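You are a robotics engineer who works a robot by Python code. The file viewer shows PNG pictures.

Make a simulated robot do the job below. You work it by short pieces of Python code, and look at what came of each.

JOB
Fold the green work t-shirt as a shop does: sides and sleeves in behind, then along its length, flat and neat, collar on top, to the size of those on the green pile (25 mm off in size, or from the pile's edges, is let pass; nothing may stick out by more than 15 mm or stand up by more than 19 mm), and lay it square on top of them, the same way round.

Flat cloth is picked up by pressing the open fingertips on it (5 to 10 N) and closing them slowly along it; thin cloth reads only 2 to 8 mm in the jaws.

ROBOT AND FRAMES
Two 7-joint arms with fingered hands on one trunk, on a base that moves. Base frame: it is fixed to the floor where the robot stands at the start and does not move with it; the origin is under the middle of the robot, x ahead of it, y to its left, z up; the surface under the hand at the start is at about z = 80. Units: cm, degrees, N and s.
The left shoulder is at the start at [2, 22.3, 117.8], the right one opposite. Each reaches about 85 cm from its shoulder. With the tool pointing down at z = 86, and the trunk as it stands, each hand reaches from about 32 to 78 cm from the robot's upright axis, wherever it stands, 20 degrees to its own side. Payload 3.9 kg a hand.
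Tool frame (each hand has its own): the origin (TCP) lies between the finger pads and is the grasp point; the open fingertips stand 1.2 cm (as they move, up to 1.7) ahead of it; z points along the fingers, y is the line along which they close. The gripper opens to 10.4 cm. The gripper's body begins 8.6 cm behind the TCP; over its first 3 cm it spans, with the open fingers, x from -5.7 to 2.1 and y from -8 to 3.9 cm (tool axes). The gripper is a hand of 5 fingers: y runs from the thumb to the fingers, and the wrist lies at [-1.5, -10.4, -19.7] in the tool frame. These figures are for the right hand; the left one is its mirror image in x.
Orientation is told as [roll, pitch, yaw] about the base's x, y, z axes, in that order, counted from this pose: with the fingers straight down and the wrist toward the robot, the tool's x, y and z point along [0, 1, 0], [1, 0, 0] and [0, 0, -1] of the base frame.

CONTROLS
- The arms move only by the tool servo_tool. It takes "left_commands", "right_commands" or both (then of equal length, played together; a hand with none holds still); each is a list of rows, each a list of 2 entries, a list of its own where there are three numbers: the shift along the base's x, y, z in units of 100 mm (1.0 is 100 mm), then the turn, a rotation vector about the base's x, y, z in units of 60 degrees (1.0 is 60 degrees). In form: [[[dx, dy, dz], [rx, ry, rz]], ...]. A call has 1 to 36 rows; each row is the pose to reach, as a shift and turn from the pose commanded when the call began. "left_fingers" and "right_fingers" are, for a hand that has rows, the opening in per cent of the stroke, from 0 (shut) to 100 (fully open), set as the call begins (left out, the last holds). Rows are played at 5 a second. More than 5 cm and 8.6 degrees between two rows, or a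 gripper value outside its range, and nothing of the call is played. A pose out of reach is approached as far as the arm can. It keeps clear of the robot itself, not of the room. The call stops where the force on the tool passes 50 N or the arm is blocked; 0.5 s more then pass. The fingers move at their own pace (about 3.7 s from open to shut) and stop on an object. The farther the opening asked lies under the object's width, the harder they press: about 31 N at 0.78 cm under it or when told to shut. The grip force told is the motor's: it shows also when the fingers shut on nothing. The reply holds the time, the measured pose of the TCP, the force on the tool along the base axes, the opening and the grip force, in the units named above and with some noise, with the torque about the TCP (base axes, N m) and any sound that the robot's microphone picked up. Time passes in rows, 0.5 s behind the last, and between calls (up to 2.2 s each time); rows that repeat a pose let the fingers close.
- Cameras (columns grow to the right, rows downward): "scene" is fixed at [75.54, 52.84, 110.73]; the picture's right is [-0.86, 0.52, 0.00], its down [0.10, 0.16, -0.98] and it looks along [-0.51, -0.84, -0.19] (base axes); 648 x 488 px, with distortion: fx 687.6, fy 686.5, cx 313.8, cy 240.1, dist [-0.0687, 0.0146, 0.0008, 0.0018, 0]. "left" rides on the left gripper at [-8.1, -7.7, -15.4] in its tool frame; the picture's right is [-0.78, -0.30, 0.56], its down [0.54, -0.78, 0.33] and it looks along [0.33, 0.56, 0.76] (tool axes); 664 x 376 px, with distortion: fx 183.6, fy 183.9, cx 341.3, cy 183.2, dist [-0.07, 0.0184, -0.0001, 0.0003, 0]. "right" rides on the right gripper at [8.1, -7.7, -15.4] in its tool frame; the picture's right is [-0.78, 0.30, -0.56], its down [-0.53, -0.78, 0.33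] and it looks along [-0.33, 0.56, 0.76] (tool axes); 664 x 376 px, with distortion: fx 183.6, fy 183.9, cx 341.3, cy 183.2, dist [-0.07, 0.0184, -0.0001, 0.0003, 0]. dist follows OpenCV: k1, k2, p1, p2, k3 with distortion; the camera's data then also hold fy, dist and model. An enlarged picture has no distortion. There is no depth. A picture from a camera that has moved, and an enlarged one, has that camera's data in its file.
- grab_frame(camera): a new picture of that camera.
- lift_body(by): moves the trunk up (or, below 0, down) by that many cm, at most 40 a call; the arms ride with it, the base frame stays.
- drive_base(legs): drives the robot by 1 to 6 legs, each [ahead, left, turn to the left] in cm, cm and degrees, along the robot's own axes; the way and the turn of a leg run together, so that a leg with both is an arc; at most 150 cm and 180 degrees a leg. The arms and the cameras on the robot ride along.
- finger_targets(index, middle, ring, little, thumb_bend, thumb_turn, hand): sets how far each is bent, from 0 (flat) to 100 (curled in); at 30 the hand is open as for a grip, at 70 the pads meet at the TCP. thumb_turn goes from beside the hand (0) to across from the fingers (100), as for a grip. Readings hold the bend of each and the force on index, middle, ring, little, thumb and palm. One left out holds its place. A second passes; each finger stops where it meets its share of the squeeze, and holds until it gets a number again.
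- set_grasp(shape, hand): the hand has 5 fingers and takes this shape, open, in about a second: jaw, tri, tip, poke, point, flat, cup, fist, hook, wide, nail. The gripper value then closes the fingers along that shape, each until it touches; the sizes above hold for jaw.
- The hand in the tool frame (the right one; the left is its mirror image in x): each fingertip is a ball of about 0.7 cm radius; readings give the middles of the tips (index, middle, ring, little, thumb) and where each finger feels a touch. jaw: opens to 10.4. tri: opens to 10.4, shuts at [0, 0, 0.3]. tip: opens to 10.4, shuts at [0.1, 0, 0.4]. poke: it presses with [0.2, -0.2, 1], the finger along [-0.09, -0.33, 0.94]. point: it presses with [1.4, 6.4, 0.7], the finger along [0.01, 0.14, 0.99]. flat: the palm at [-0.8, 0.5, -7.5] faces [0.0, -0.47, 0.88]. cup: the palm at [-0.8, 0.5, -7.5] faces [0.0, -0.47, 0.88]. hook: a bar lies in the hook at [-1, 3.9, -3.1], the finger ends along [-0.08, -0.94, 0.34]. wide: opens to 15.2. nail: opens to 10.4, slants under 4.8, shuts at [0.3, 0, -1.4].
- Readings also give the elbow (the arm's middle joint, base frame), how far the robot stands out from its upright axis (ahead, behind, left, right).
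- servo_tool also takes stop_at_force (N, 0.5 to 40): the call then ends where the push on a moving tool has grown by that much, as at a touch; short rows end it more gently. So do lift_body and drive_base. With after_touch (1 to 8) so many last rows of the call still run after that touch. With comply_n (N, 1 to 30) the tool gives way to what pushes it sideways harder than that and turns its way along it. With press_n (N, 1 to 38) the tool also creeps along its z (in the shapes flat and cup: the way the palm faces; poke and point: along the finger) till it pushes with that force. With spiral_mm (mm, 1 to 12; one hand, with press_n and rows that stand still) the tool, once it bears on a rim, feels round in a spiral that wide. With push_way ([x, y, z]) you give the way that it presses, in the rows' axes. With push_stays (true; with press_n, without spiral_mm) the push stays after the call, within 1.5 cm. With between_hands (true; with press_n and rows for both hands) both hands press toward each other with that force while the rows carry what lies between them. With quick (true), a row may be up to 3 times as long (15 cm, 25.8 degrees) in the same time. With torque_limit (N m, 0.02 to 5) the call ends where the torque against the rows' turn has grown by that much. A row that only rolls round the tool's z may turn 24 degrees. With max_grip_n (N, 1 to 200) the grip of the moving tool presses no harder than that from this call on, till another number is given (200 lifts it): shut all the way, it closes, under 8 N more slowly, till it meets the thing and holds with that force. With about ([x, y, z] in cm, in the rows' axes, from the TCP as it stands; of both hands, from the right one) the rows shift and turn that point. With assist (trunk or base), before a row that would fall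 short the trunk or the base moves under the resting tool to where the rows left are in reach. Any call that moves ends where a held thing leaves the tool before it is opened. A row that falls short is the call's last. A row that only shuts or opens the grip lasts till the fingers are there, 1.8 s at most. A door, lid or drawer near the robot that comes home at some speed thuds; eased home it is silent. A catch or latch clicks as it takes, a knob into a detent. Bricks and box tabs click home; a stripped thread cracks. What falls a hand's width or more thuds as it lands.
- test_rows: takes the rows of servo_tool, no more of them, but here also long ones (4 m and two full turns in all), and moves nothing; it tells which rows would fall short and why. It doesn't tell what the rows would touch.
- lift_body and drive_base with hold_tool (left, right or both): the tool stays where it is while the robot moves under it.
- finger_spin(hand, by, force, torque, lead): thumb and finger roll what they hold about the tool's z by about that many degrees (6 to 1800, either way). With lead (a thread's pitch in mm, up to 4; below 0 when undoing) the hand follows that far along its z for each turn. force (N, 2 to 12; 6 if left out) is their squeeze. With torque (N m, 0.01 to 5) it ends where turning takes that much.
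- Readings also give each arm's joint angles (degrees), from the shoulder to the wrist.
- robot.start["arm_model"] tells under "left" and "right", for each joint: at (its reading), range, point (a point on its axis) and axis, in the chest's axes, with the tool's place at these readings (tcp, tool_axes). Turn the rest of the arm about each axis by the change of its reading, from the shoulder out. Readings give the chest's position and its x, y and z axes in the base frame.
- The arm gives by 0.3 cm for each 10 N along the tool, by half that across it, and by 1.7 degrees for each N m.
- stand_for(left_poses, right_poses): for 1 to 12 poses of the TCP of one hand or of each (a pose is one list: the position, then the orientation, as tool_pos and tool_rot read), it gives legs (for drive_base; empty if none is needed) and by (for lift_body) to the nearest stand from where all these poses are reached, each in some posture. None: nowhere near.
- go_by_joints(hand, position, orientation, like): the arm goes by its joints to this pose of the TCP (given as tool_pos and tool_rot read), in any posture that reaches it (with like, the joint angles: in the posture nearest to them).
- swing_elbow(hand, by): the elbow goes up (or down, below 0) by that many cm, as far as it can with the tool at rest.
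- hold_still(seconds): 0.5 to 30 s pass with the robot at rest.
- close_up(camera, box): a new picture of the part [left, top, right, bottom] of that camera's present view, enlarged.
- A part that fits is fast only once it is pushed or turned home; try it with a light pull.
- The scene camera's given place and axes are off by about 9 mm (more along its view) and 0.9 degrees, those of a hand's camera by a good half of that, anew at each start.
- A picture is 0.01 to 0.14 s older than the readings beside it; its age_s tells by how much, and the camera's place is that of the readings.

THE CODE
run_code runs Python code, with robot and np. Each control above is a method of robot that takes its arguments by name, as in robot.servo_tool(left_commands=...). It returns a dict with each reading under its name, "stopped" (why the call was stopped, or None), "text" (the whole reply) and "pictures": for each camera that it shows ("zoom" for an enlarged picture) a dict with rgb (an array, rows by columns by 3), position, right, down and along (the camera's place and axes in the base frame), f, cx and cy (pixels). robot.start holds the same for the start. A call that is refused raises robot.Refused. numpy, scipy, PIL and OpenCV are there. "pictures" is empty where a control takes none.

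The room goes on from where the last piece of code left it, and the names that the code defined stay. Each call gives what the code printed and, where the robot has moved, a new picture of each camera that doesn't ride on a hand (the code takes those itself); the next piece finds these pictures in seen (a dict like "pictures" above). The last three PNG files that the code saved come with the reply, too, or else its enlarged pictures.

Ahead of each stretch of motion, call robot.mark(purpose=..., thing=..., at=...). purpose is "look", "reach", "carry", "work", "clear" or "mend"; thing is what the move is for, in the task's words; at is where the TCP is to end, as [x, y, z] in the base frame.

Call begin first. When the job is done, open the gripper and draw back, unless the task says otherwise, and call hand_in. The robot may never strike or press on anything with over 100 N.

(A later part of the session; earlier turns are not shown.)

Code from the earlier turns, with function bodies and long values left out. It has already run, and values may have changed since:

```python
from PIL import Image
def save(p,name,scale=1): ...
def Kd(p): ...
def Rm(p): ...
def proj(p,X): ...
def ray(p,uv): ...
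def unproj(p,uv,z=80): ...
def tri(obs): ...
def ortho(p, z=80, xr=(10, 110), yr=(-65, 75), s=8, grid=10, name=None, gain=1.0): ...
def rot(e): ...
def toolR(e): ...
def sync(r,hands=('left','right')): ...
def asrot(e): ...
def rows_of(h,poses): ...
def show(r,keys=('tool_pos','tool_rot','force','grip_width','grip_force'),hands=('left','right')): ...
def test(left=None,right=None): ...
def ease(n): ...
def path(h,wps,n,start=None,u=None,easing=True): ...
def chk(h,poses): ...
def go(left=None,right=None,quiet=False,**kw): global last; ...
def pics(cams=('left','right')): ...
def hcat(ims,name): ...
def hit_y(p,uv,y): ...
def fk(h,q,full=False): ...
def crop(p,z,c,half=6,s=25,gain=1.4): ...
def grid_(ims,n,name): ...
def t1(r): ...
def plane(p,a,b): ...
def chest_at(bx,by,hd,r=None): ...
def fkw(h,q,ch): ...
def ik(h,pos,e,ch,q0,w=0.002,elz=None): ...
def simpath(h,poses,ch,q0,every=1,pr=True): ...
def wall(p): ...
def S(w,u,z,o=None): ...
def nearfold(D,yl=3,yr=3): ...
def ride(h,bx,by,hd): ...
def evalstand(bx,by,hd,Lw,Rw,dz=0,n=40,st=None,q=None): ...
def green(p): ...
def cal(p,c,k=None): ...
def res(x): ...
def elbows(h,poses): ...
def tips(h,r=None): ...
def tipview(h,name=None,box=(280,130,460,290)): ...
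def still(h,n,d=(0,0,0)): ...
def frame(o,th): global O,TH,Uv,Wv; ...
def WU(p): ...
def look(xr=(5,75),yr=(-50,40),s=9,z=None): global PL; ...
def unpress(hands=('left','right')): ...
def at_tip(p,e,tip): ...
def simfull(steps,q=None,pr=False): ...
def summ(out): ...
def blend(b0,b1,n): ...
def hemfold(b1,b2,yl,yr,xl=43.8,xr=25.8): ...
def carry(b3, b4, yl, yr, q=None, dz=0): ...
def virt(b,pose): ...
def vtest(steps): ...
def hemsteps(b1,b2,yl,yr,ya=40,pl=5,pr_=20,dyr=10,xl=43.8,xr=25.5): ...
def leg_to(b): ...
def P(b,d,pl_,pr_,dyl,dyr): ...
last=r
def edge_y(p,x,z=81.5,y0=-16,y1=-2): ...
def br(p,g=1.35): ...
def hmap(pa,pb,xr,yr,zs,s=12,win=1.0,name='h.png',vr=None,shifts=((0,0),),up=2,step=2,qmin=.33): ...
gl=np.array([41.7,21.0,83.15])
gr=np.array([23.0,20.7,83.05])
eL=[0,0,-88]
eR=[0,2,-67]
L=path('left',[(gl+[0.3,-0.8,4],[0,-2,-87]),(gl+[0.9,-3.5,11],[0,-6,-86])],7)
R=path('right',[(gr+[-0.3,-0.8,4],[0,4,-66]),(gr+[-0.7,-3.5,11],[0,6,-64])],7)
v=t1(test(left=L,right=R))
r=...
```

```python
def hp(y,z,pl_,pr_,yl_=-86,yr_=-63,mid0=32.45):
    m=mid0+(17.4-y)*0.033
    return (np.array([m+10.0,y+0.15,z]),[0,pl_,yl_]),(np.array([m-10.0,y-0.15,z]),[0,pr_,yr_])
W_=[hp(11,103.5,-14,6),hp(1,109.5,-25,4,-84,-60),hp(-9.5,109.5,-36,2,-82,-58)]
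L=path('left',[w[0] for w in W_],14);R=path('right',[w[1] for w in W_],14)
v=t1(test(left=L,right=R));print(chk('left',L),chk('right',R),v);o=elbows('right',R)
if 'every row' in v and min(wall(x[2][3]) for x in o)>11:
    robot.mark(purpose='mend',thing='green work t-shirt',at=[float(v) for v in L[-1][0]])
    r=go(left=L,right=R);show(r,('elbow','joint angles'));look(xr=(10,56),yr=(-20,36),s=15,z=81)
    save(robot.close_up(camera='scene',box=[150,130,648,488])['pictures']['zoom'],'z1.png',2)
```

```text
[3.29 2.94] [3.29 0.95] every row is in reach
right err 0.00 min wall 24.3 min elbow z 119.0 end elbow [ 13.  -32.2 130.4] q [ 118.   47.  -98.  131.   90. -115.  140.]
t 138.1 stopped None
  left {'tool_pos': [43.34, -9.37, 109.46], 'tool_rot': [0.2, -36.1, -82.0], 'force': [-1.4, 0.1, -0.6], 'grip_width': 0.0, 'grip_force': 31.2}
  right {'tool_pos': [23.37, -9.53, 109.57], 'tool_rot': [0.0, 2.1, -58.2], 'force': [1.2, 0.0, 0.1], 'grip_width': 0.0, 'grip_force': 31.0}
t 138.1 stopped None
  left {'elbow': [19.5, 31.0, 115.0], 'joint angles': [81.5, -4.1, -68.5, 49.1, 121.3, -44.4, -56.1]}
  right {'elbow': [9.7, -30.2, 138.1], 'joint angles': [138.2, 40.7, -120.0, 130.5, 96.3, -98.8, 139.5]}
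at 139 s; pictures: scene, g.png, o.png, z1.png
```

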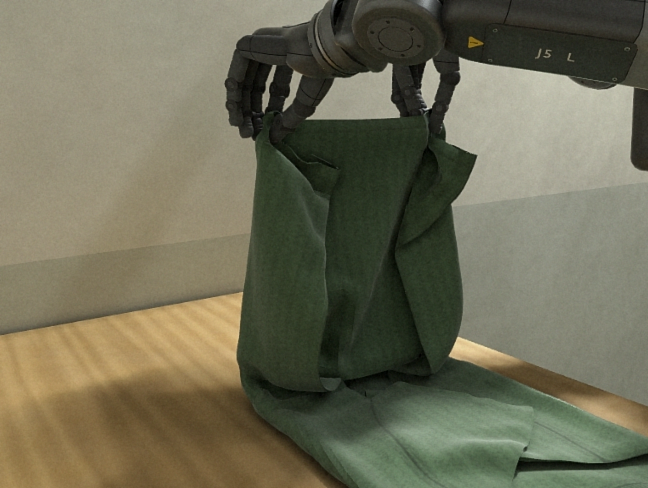

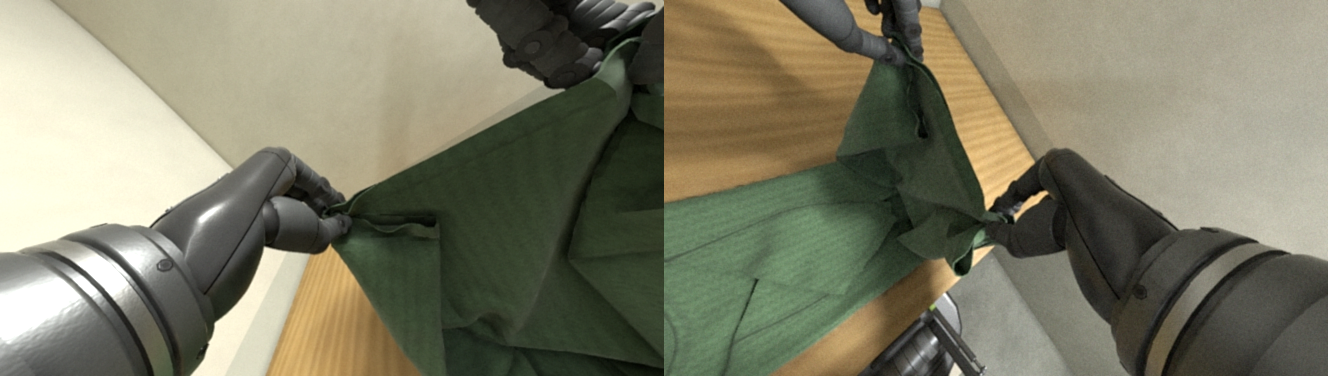

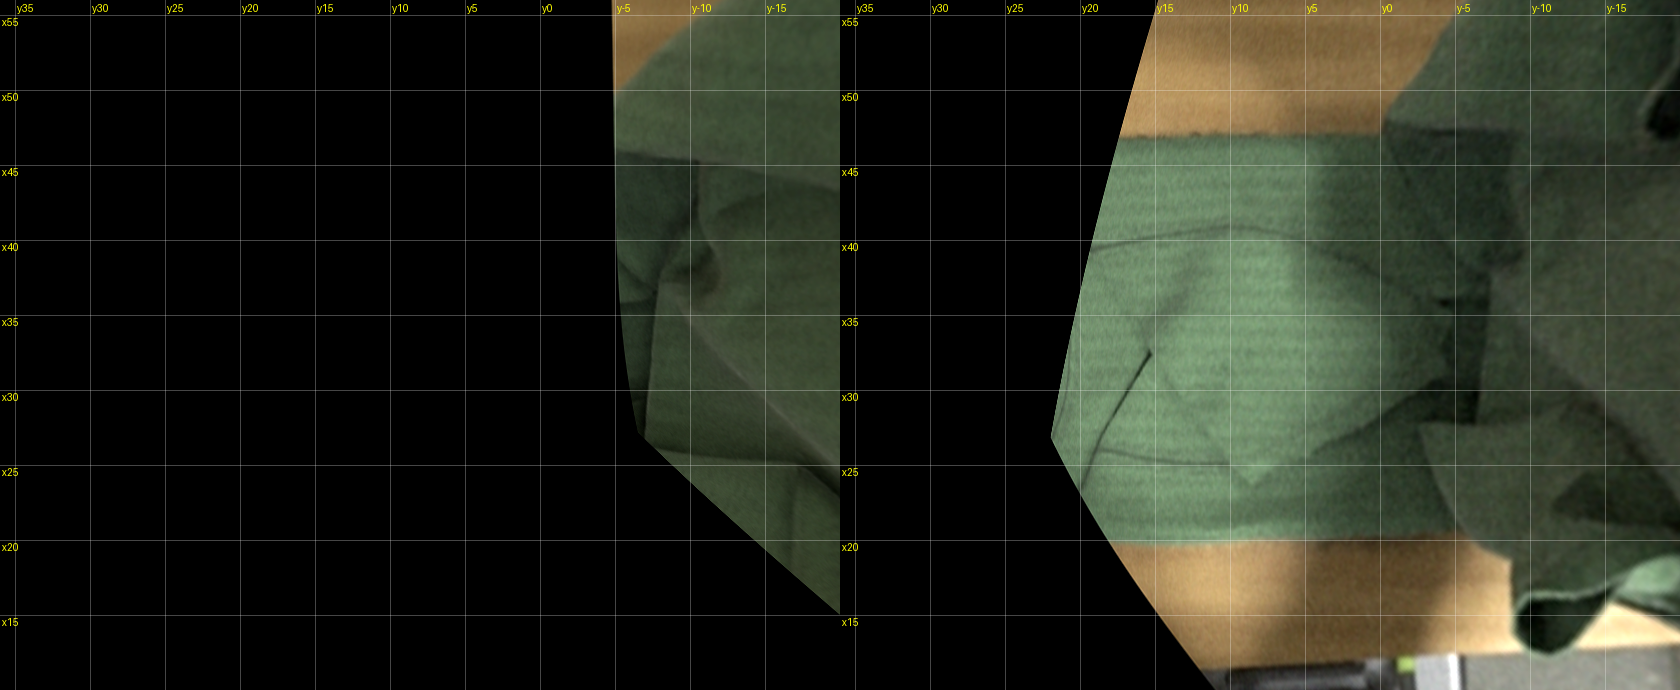

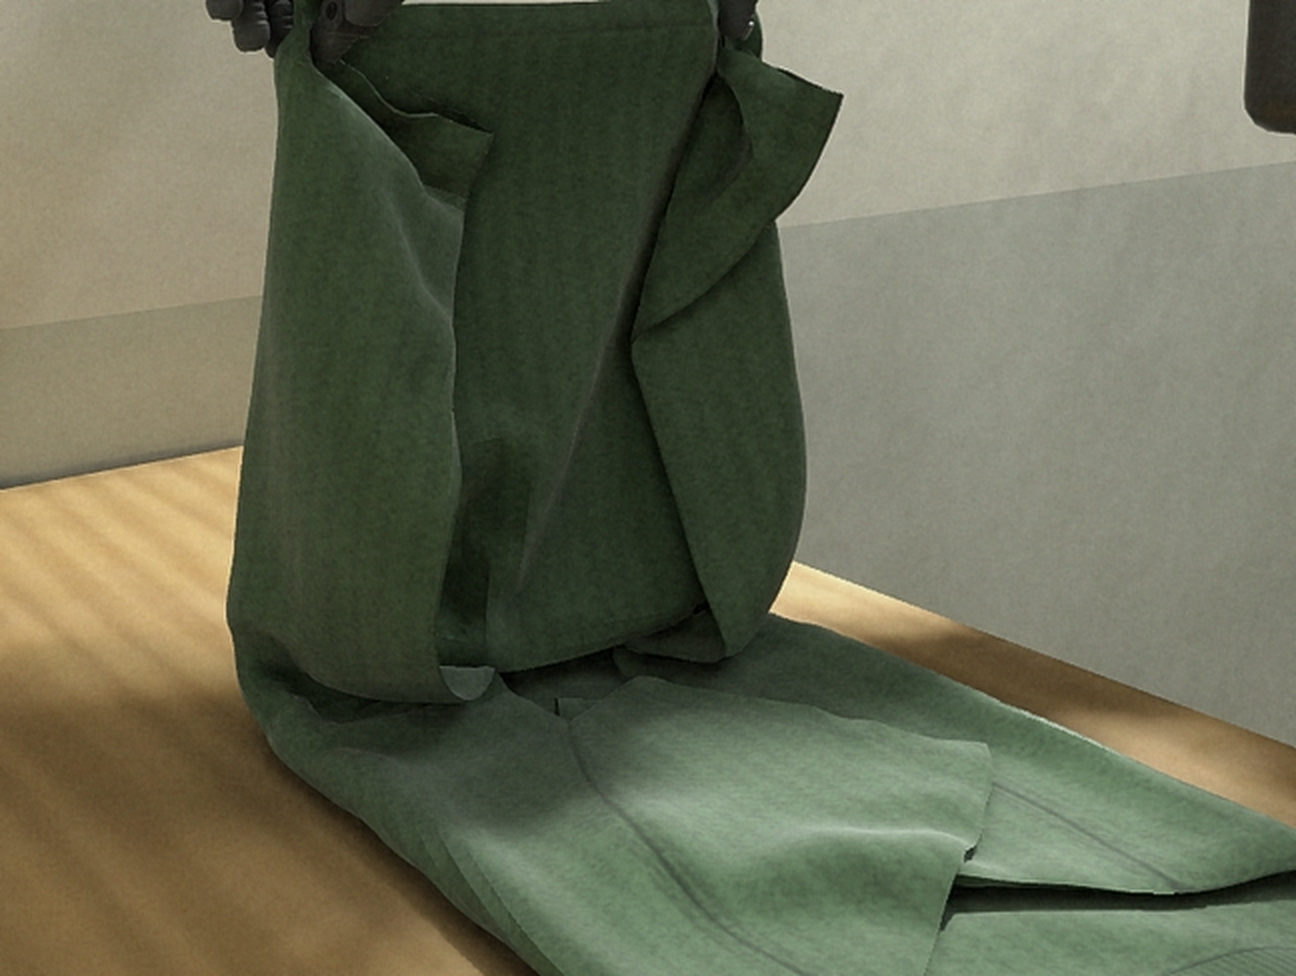

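```python
za=cal(robot.close_up(camera='right',box=[200,150,380,300])['pictures']['zoom'],'right');br(za,1.6).resize((1328,754),Image.LANCZOS).save('z1.png')
zs=cal(robot.close_up(camera='scene',box=[360,90,520,290])['pictures']['zoom'],'scene');br(zs,1.8).resize((1296,976),Image.LANCZOS).save('z2.png')
ps=cal(seen['scene'],'scene')
print('near corner',tri([(PL['right'],(297,276)),(ps,(477,156))]))
print('near knee',tri([(PL['right'],(233,238)),(ps,(397,249))]))
print('far corner',tri([(PL['right'],(260,138)),(ps,(336,169)),(PL['left'],(438,217))]))
print(tips('right').round(1))
```

```text
near corner (array([ 20.55114553,  -3.95886154, 105.93784617]), [0.06, 0.06])
near knee (array([29.15343204, -3.10503031, 96.18206967]), [2.47, 2.47])
far corner (array([ 35.83251122,  -8.74871661, 104.81367626]), [0.35, 0.32, 0.43])
[[ 24.1  -9.4 109.1]
 [ 23.  -10.3 109.2]
 [ 21.  -10.9 109.6]
 [ 21.9 -15.1 110.5]
 [ 23.   -8.4 109.3]]
at 139 s; pictures: z1.png, z2.png
```

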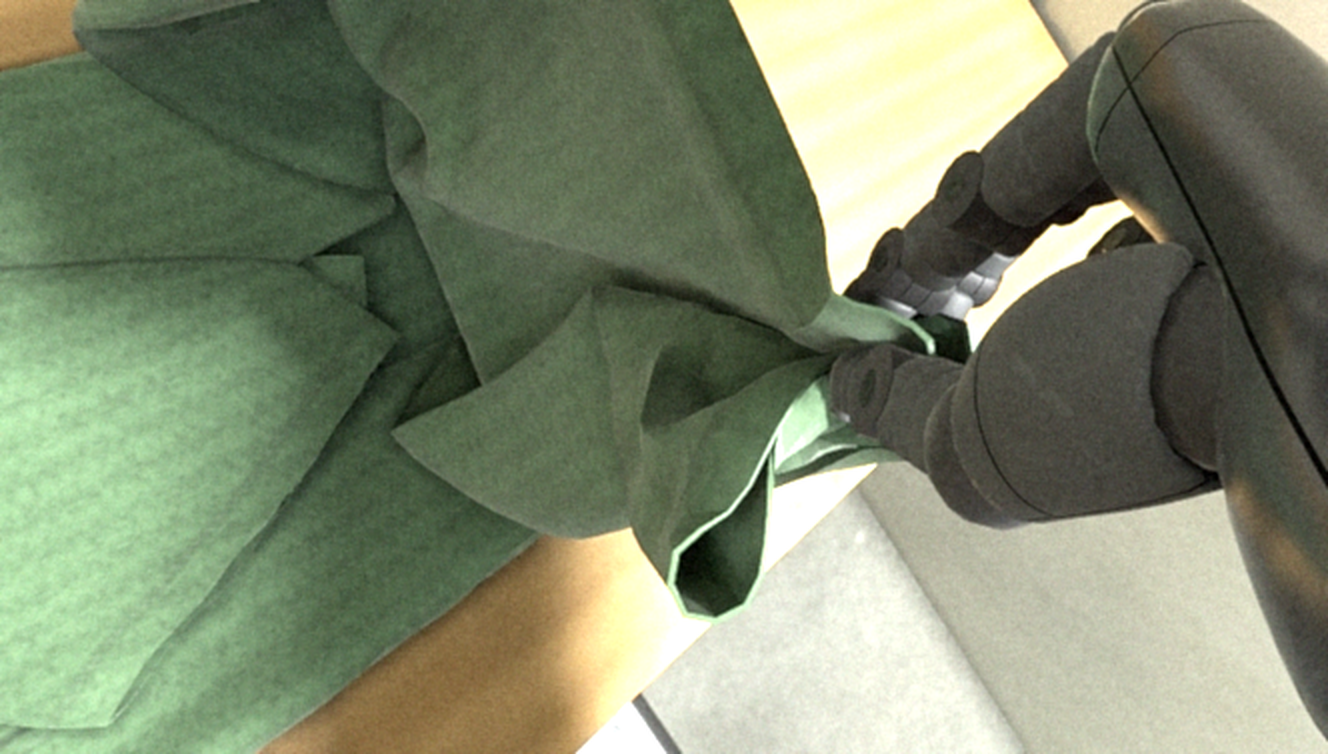

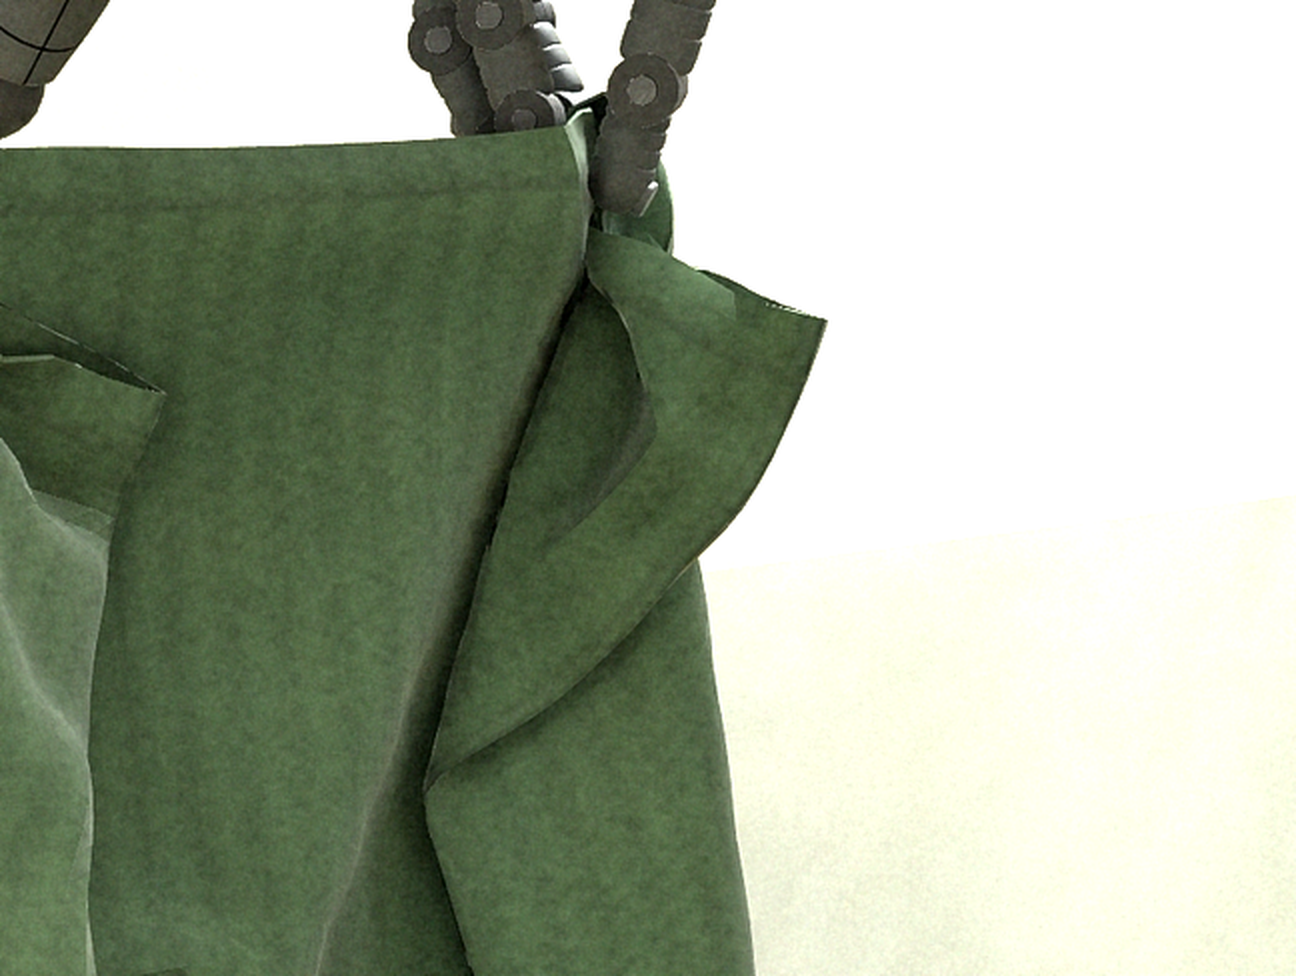

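```python
def hq(y,z,pl_,pr_,yl_,yr_,inw):
    a,b=hp(y,z,pl_,pr_,yl_,yr_);return a,(b[0]+[inw,-0.2,0],b[1])
W_=[hq(0,104.5,-28,4,-84,-62,0.5),hq(9,97.5,-20,5,-88,-66,2.5),hq(16,90.5,-15,5,-92,-68,4)]
L=path('left',[w[0] for w in W_],14);R=path('right',[w[1] for w in W_],14)
a,b=hq(18.5,84,-15,3,-90,-68,0)
v=t1(test(left=L+[a],right=R+[b]));print(chk('left',L),chk('right',R),v)
if 'every row' in v:
    robot.mark(purpose='mend',thing='green work t-shirt',at=[float(v) for v in L[-1][0]])
    r=go(left=L,right=R);show(r,('elbow','joint angles'));look(xr=(10,56),yr=(-20,36),s=15,z=81.5)
    save(robot.close_up(camera='scene',box=[220,230,648,488])['pictures']['zoom'],'z1.png',2)
```

```text
[2.94 2.3 ] [2.96 1.13] every row is in reach
t 142.6 stopped None
  left {'tool_pos': [42.52, 16.13, 90.51], 'tool_rot': [-0.1, -15.1, -92.2], 'force': [-0.1, 0.1, -0.6], 'grip_width': 0.0, 'grip_force': 30.9}
  right {'tool_pos': [26.54, 15.83, 90.54], 'tool_rot': [0.0, 4.9, -68.0], 'force': [0.0, 0.0, 0.1], 'grip_width': 0.0, 'grip_force': 31.0}
t 142.6 stopped None
  left {'elbow': [16.9, 43.4, 110.3], 'joint angles': [73.2, 18.1, -76.5, 50.5, 122.6, -67.0, -78.0]}
  right {'elbow': [22.0, -4.8, 122.6], 'joint angles': [97.7, -4.6, -112.3, 89.3, 87.9, -98.2, 164.1]}
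at 144 s; pictures: scene, g.png, o.png, z1.png
```

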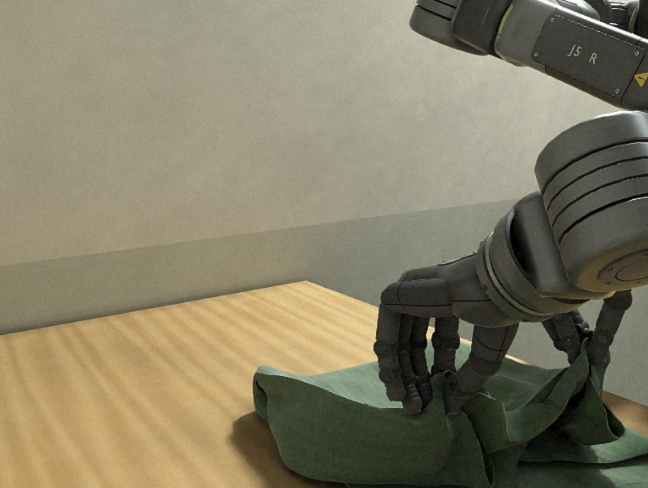

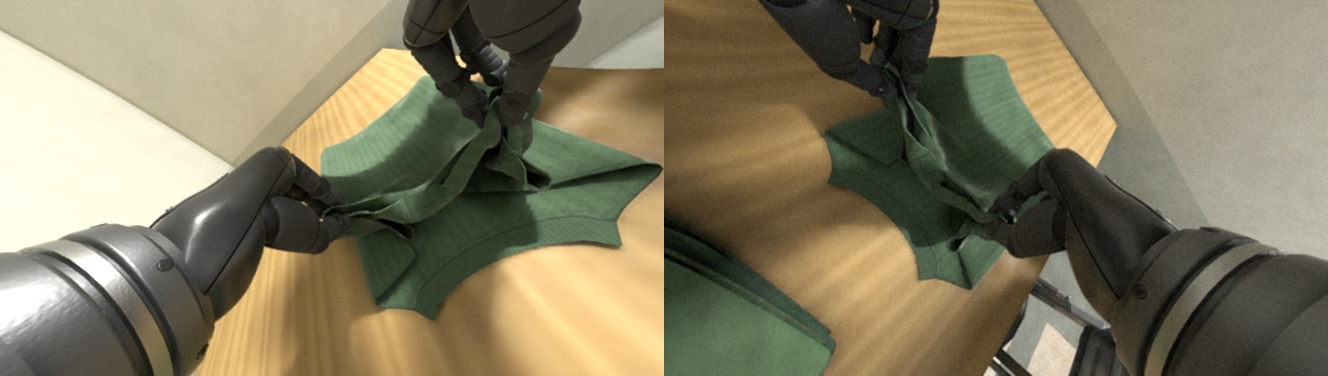

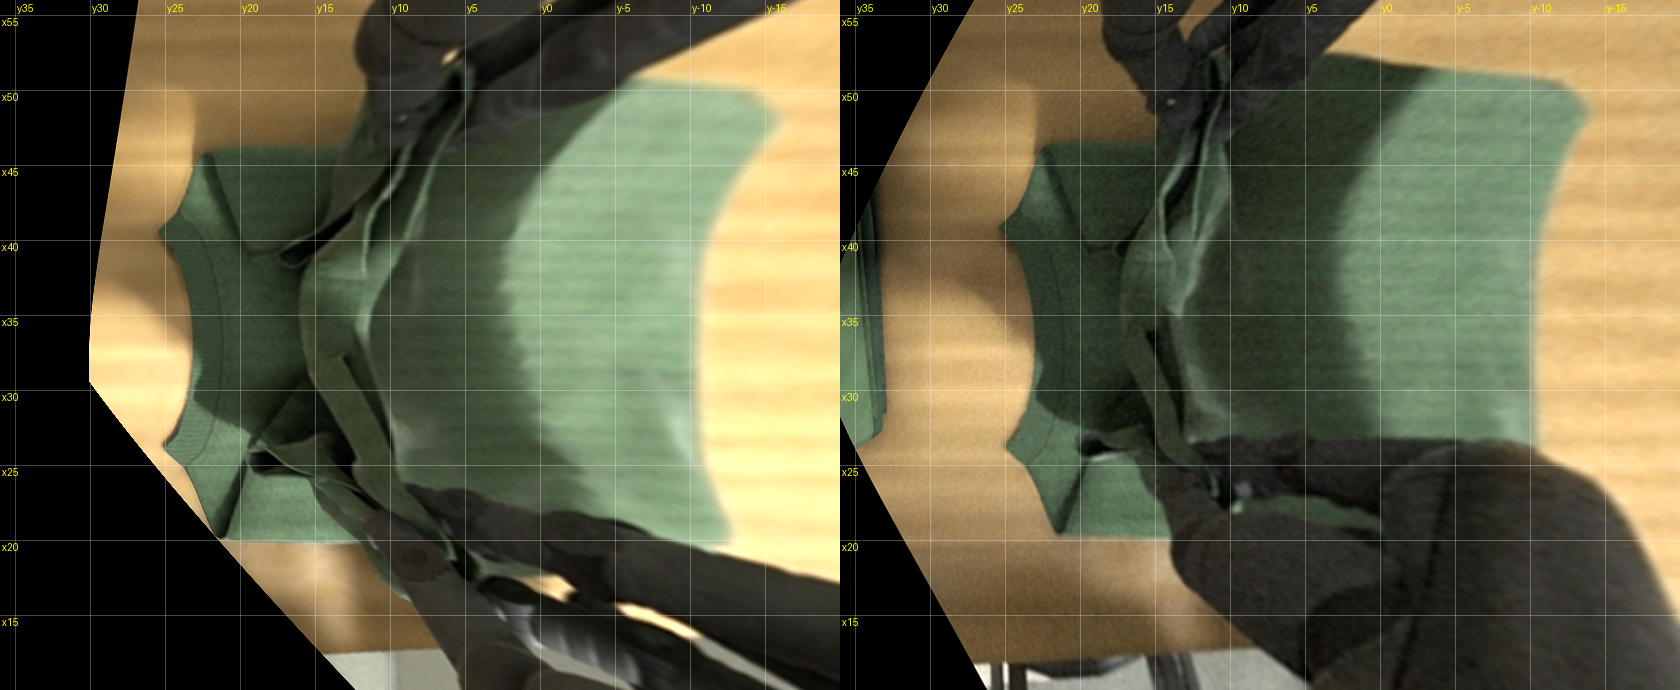

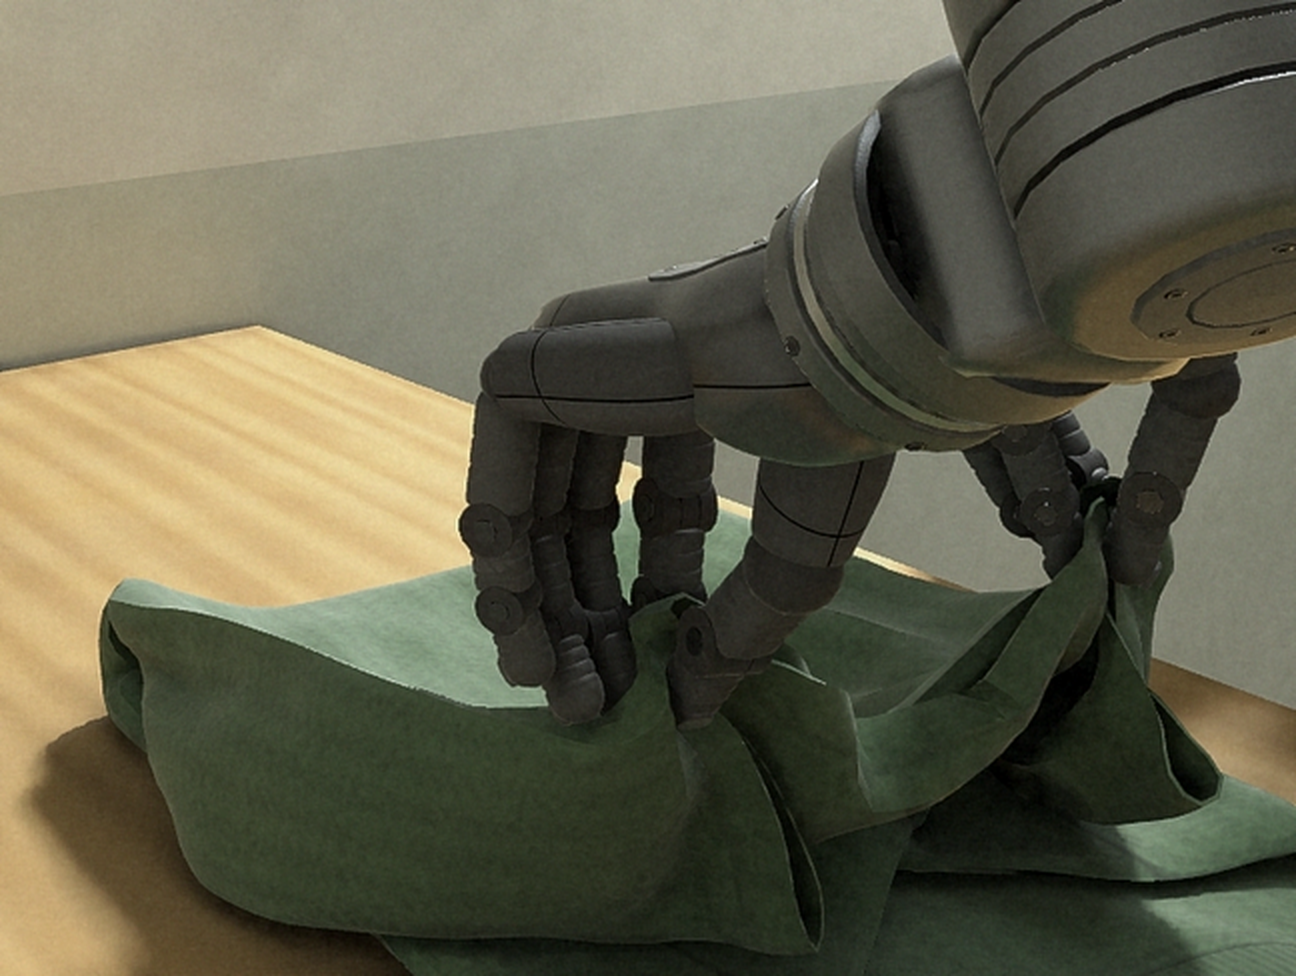

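```python
zs=cal(robot.close_up(camera='scene',box=[225,350,420,488])['pictures']['zoom'],'scene');br(zs,2.0).resize((1296,976),Image.LANCZOS).save('z1.png')
za=cal(robot.close_up(camera='left',box=[310,70,600,290])['pictures']['zoom'],'left');br(za,1.7).resize((1328,754),Image.LANCZOS).save('z2.png')
zb=cal(robot.close_up(camera='right',box=[150,40,400,300])['pictures']['zoom'],'right');br(zb,1.7).resize((1328,754),Image.LANCZOS).save('z3.png')
ps=cal(seen['scene'],'scene')
print('far flap corner',tri([(PL['left'],(413,237)),(ps,(491,511)),(PL['right'],(236,165))]))
print('knee at z81',unproj(ps,[(283,470),(310,482),(350,486),(270,425)],81).round(1),unproj(ps,[(283,470),(310,482),(350,486)],82).round(1))
```

```text
far flap corner (array([38.84528649, 17.59528436, 80.25050423]), [0.74, 0.5, 0.37])
knee at z81 [[50.6  5.5 81. ]
 [49.6  8.3 81. ]
 [47.1 10.5 81. ]
 [47.6 -2.7 81. ]] [[51.4  7.  82. ]
 [50.5  9.8 82. ]
 [48.1 11.9 82. ]]
at 144 s; pictures: z1.png, z2.png, z3.png
```

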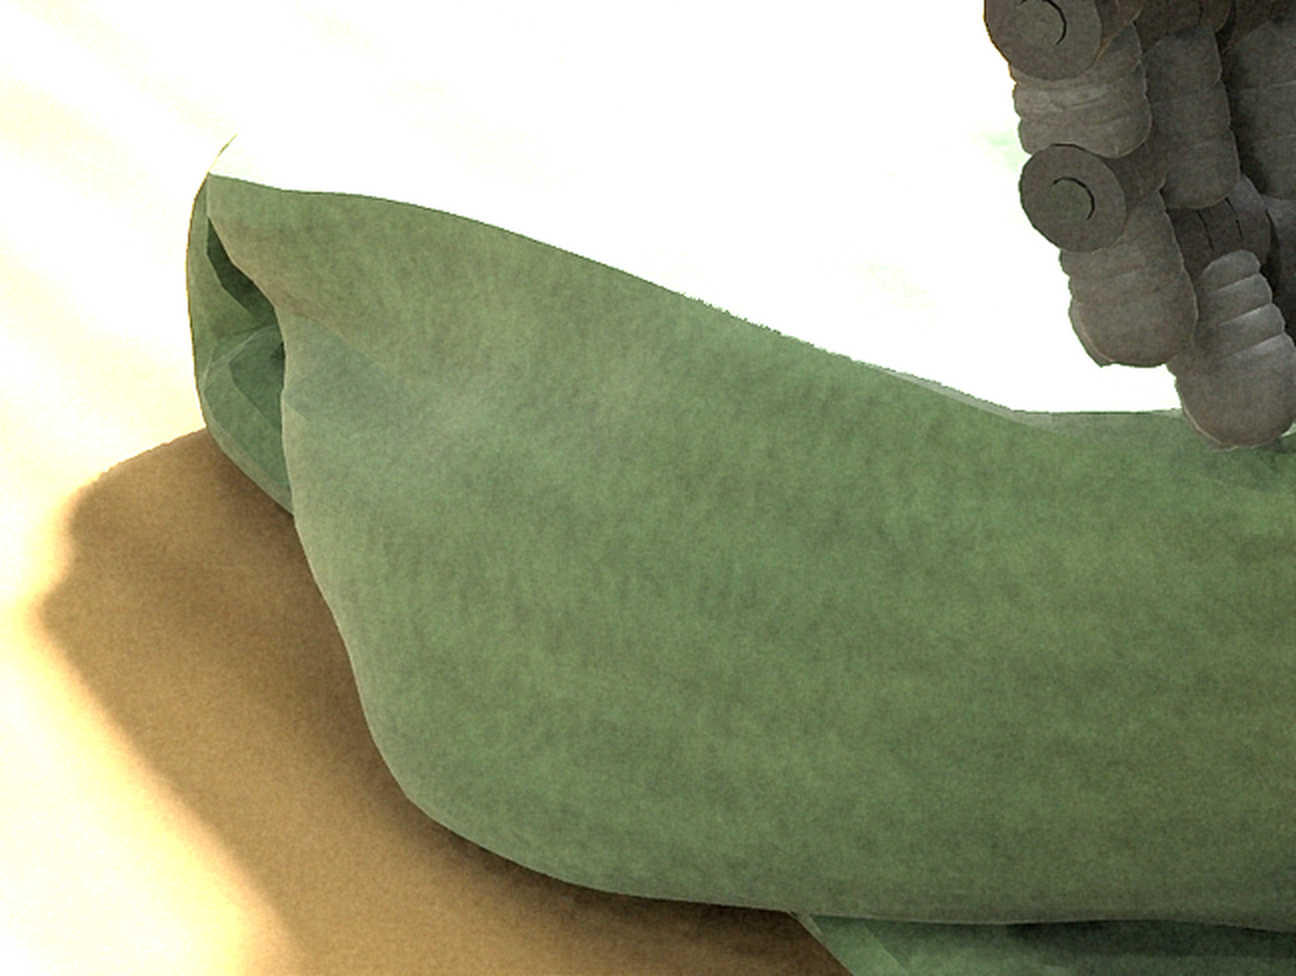

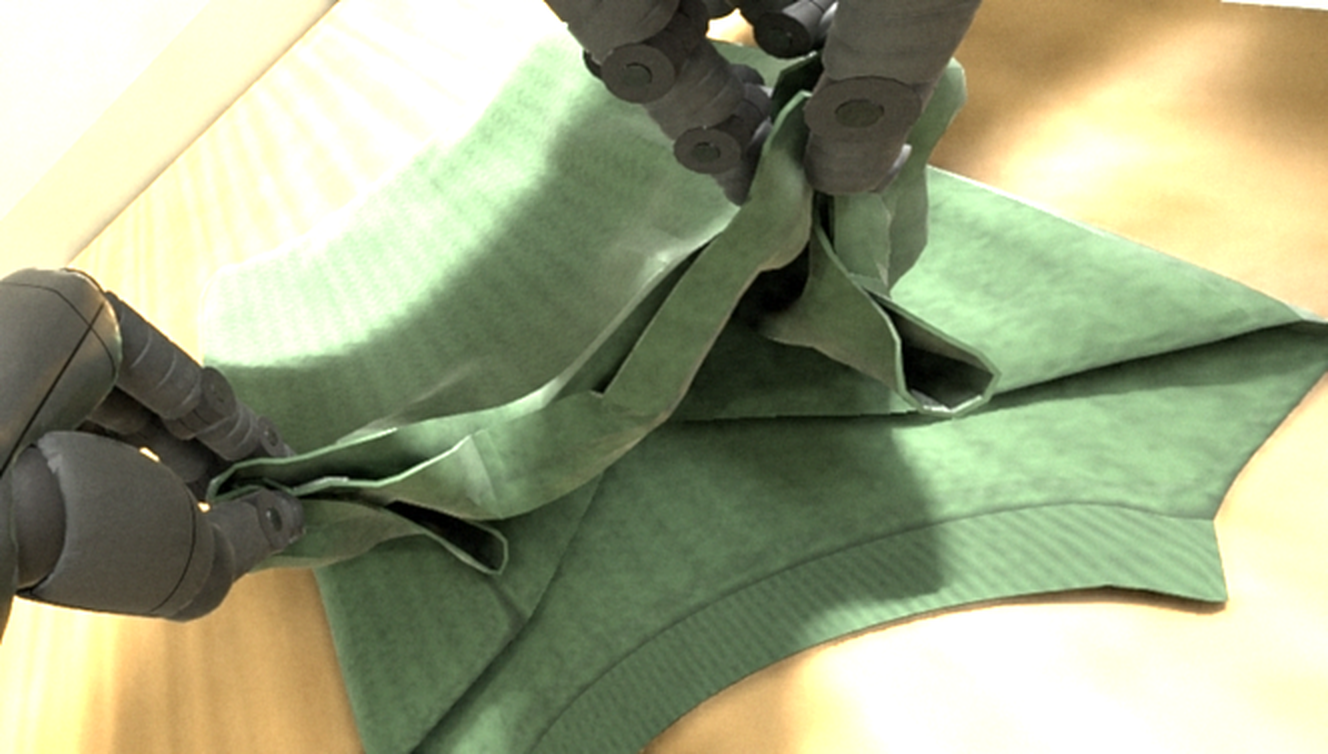

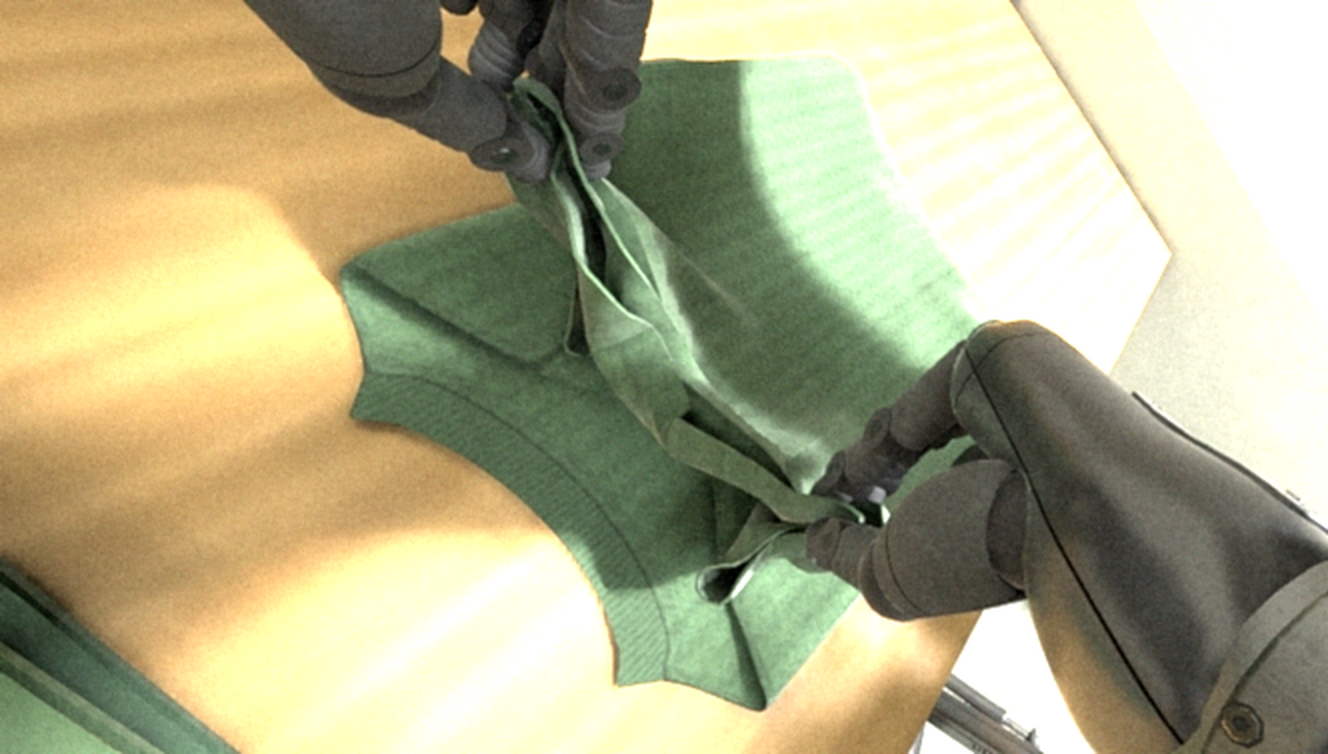

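```python
L=path('left',[(np.array([41.5,15.8,96]),[0,-18,-92]),(np.array([41.0,12.2,102.5]),[0,-22,-92])],8)
R=path('right',[(np.array([25.5,15.4,96]),[0,5,-68]),(np.array([24.5,11.7,102.5]),[0,5,-66])],8)
v=t1(test(left=L,right=R));print(chk('left',L),chk('right',R),v)
if 'every row' in v:
    robot.mark(purpose='mend',thing='green work t-shirt',at=[float(v) for v in L[-1][0]])
    r=go(left=L,right=R);look(xr=(10,56),yr=(-20,36),s=15,z=81.5)
    br(robot.close_up(camera='scene',box=[200,170,648,488])['pictures']['zoom'],1.5).resize((1296,976),Image.LANCZOS).save('z1.png')
```

```text
[2.   1.11] [2.01 0.55] every row is in reach
t 146.1 stopped None
  left {'tool_pos': [41.02, 12.16, 102.45], 'tool_rot': [0.2, -22.0, -92.1], 'force': [-0.2, 0.0, -0.6], 'grip_width': 0.0, 'grip_force': 31.0}
  right {'tool_pos': [24.53, 11.85, 102.52], 'tool_rot': [0.1, 5.0, -66.1], 'force': [-0.2, -0.3, -0.1], 'grip_width': 0.0, 'grip_force': 31.2}
at 147 s; pictures: scene, g.png, o.png, z1.png
```

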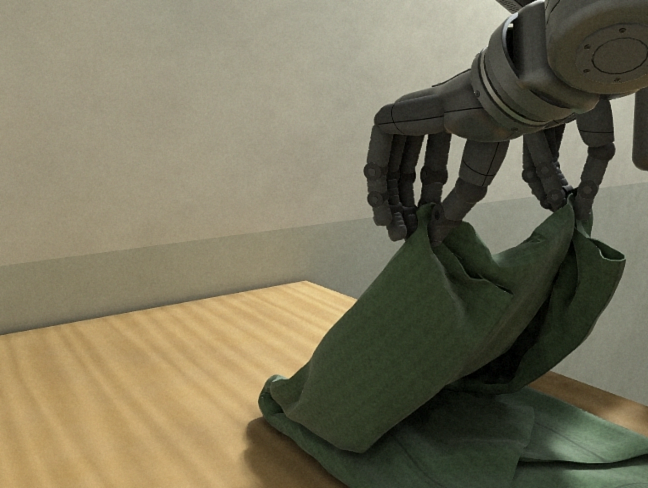

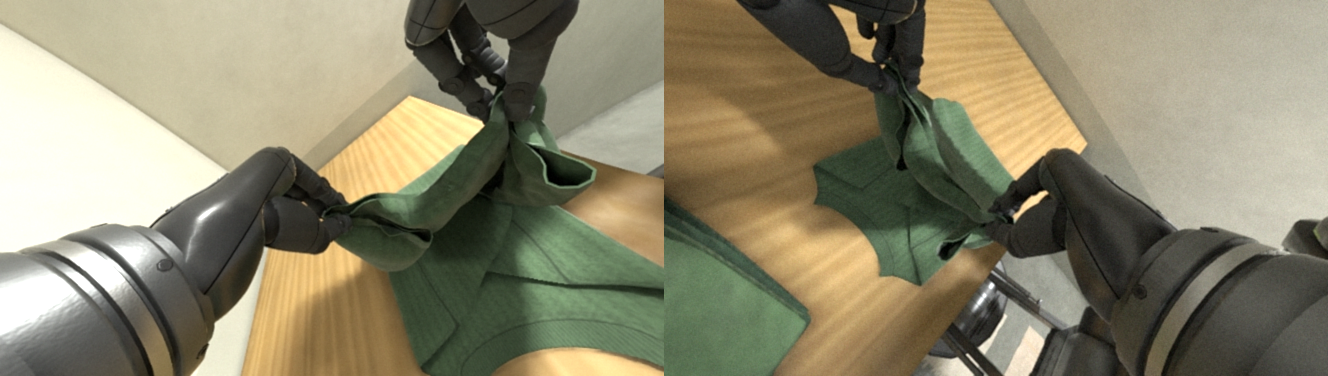

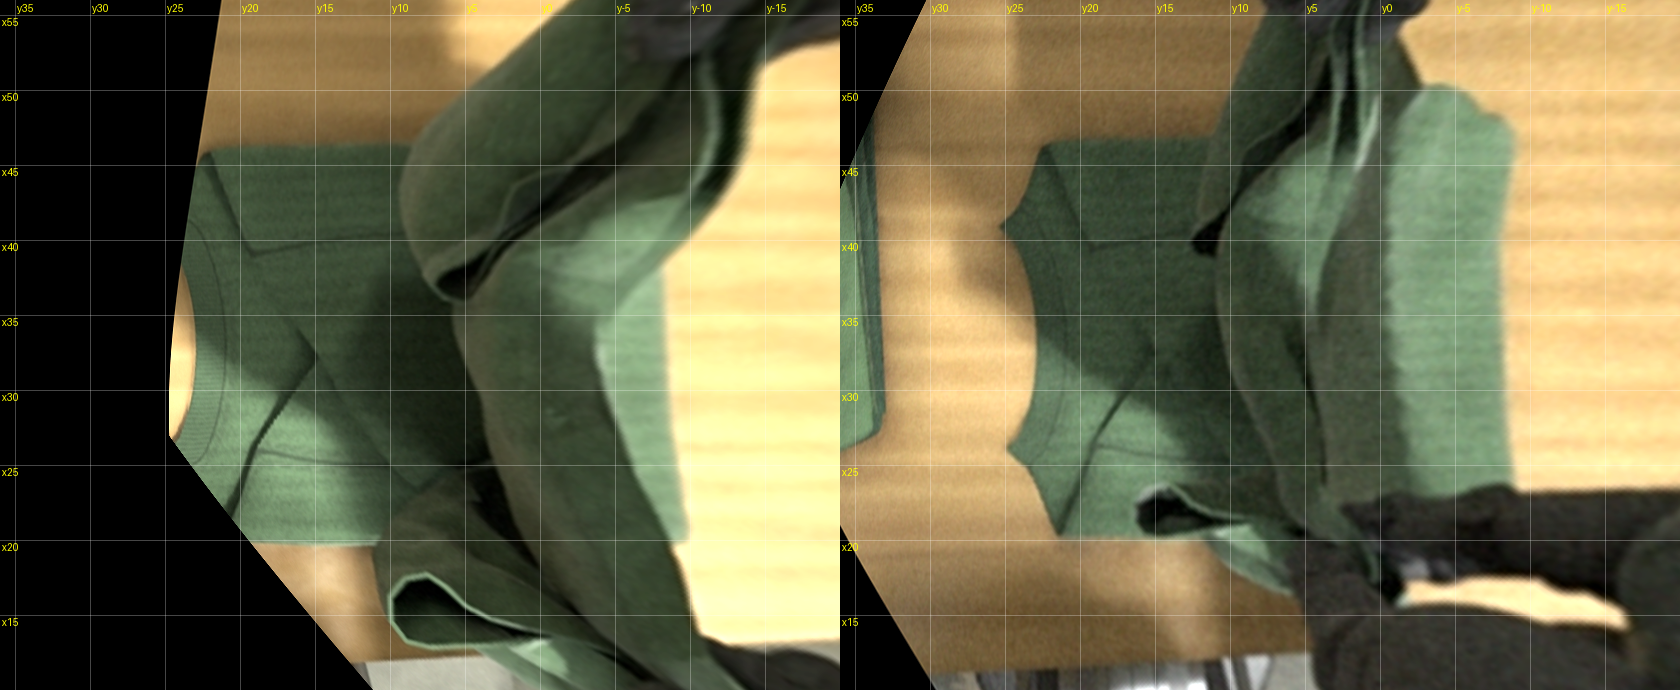

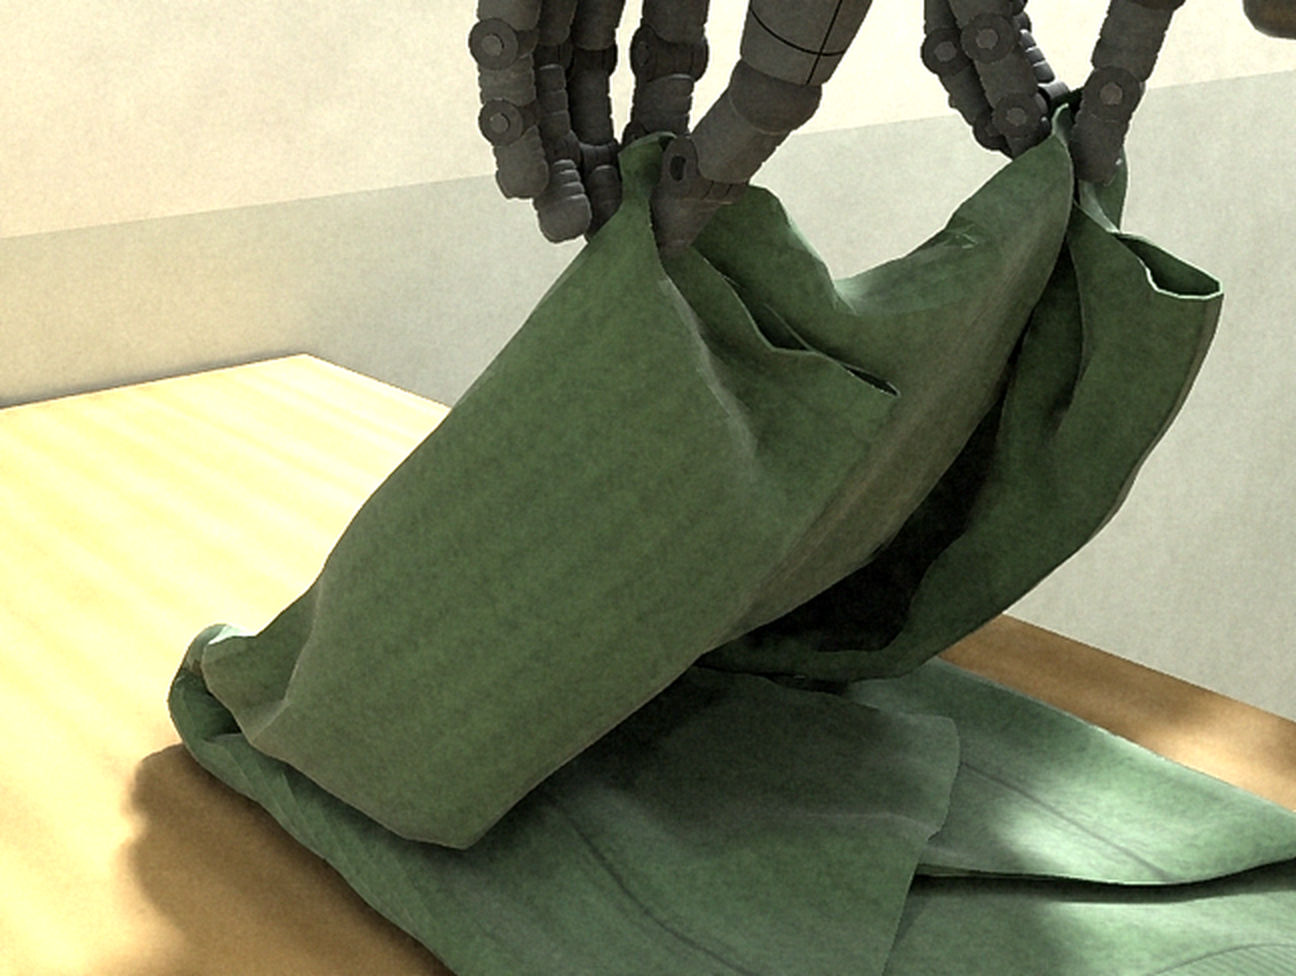

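```python
B0=last['robot x, y, heading'];print(B0,last['right_joint angles'],last['right_elbow'])
def HP(y,z,half,pl_,pr_,yl_,yr_):
    m=32.9+(22-y)*0.026
    return (np.array([m+half,y+0.25,z]),[0,pl_,yl_]),(np.array([m-half,y-0.25,z]),[0,pr_,yr_])
for b1 in [(-6,0,-30),(-5,2,-33),(-4,3,-36),(-5,1,-36)]:
    st=[(B0,*HP(5,107,9.5,-22,8,-88,-62)),(B0,*HP(-4,108,10,-25,12,-85,-58))]
    st+=[(b,*HP(-4,108,10,-25,12,-85,-58)) for b in blend(B0,b1,4)]
    W_=[HP(-14,107,10,-15,10,-85,-58),HP(-24,100,10,-8,8,-86,-60),HP(-33,92,10,0,4,-86,-62),HP(-41,82,10,0,0,-88,-63)]
    Ls=path('left',[w[0] for w in W_],10,start=st[-1][1],easing=False);Rs=path('right',[w[1] for w in W_],10,start=st[-1][2],easing=False)
    st+=[(b1,l,r_) for l,r_ in zip(Ls,Rs)]
    st+=[(b1,*HP(-41,82,7,0,0,-100,-58))]
    o,q=simfull(st);print(b1,summ(o[:6]),'\n   ',summ(o[6:]),'\n   ',[round(wall(x['right']['pts'][3]),1) for x in o[5:]],o[-1]['right']['pts'][3].round(),'\n   ',vtest(st))
```

```text
[-13.38, 10.57, 3.6] [116.2, 3.6, -108.4, 103.0, 101.7, -100.0, 162.2] [20.0, -9.6, 133.1]
(-6, 0, -30)  l err 0.0 marg [83, 22, 69, 28, 40, 53, 114] r err 0.0 marg [45, 16, 40, 19, 62, 14, 18] wall 27.1 elz 117 
     l err 1.4 marg [78, 5, 55, 5, 60, 65, 113] r err 0.0 marg [49, 23, 15, 22, 65, 21, 36] wall 8.7 elz 111 
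    [np.float64(28.0), np.float64(24.0), np.float64(20.5), np.float64(17.7), np.float64(15.3), np.float64(13.3), np.float64(11.7), np.float64(10.5), np.float64(9.6), np.float64(9.0), np.float64(8.7), np.float64(9.4)] [  2. -48. 121.] 
    left hand would fall short: row 16, 17 (row 16: the arm is stretched; short by 2.4 cm and 0.0 degrees; the last pose is in reach with the trunk moved by -15.0 cm; with assist the robot looks for a place from which the rows are in reach)
(-5, 2, -33)  l err 0.0 marg [83, 22, 67, 24, 40, 53, 114] r err 0.0 marg [45, 17, 40, 19, 62, 14, 18] wall 27.1 elz 117 
     l err 1.3 marg [78, 5, 55, 5, 61, 66, 115] r err 0.0 marg [49, 25, 16, 22, 66, 22, 38] wall 10.4 elz 110 
    [np.float64(28.3), np.float64(24.4), np.float64(21.2), np.float64(18.5), np.float64(16.3), np.float64(14.4), np.float64(13.0), np.float64(11.9), np.float64(11.1), np.float64(10.6), np.float64(10.4), np.float64(11.1)] [  1. -46. 121.] 
    left hand would fall short: row 16, 17 (row 16: the arm is stretched; short by 2.1 cm and 0.0 degrees; the last pose is in reach with the trunk moved by -15.0 cm; with assist the robot looks for a place from which the rows are in reach)
(-4, 3, -36)  l err 0.0 marg [83, 22, 66, 20, 40, 53, 114] r err 0.0 marg [45, 17, 40, 19, 62, 14, 18] wall 27.1 elz 117 
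     l err 0.5 marg [78, 7, 55, 5, 63, 67, 117] r err 0.0 marg [49, 25, 17, 22, 67, 23, 39] wall 11.6 elz 110 
    [np.float64(28.6), np.float64(24.8), np.float64(21.6), np.float64(19.1), np.float64(17.0), np.float64(15.2), np.float64(13.9), np.float64(12.9), np.float64(12.2), np.float64(11.7), np.float64(11.6), np.float64(12.2)] [ -0. -45. 120.] 
    left hand would fall short: row 16, 17 (row 16: the arm is stretched; short by 0.9 cm and 0.0 degrees; the last pose is in reach with the trunk moved by -15.0 cm; with assist the robot looks for a place from which the rows are in reach)
(-5, 1, -36)  l err 0.0 marg [83, 22, 67, 21, 40, 53, 114] r err 0.0 marg [45, 13, 40, 19, 62, 14, 18] wall 27.1 elz 117 
     l err 0.0 marg [79, 15, 55, 18, 65, 67, 124] r err 0.0 marg [49, 21, 17, 24, 67, 23, 39] wall 10.5 elz 109 
    [np.float64(28.5), np.float64(24.7), np.float64(21.4), np.float64(18.8), np.float64(16.5), np.float64(14.7), np.float64(13.2), np.float64(12.1), np.float64(11.3), np.float64(10.7), np.float64(10.5), np.float64(11.2)] [  1. -46. 121.] 
    every row is in reach
at 147 s; pictures: scene
```

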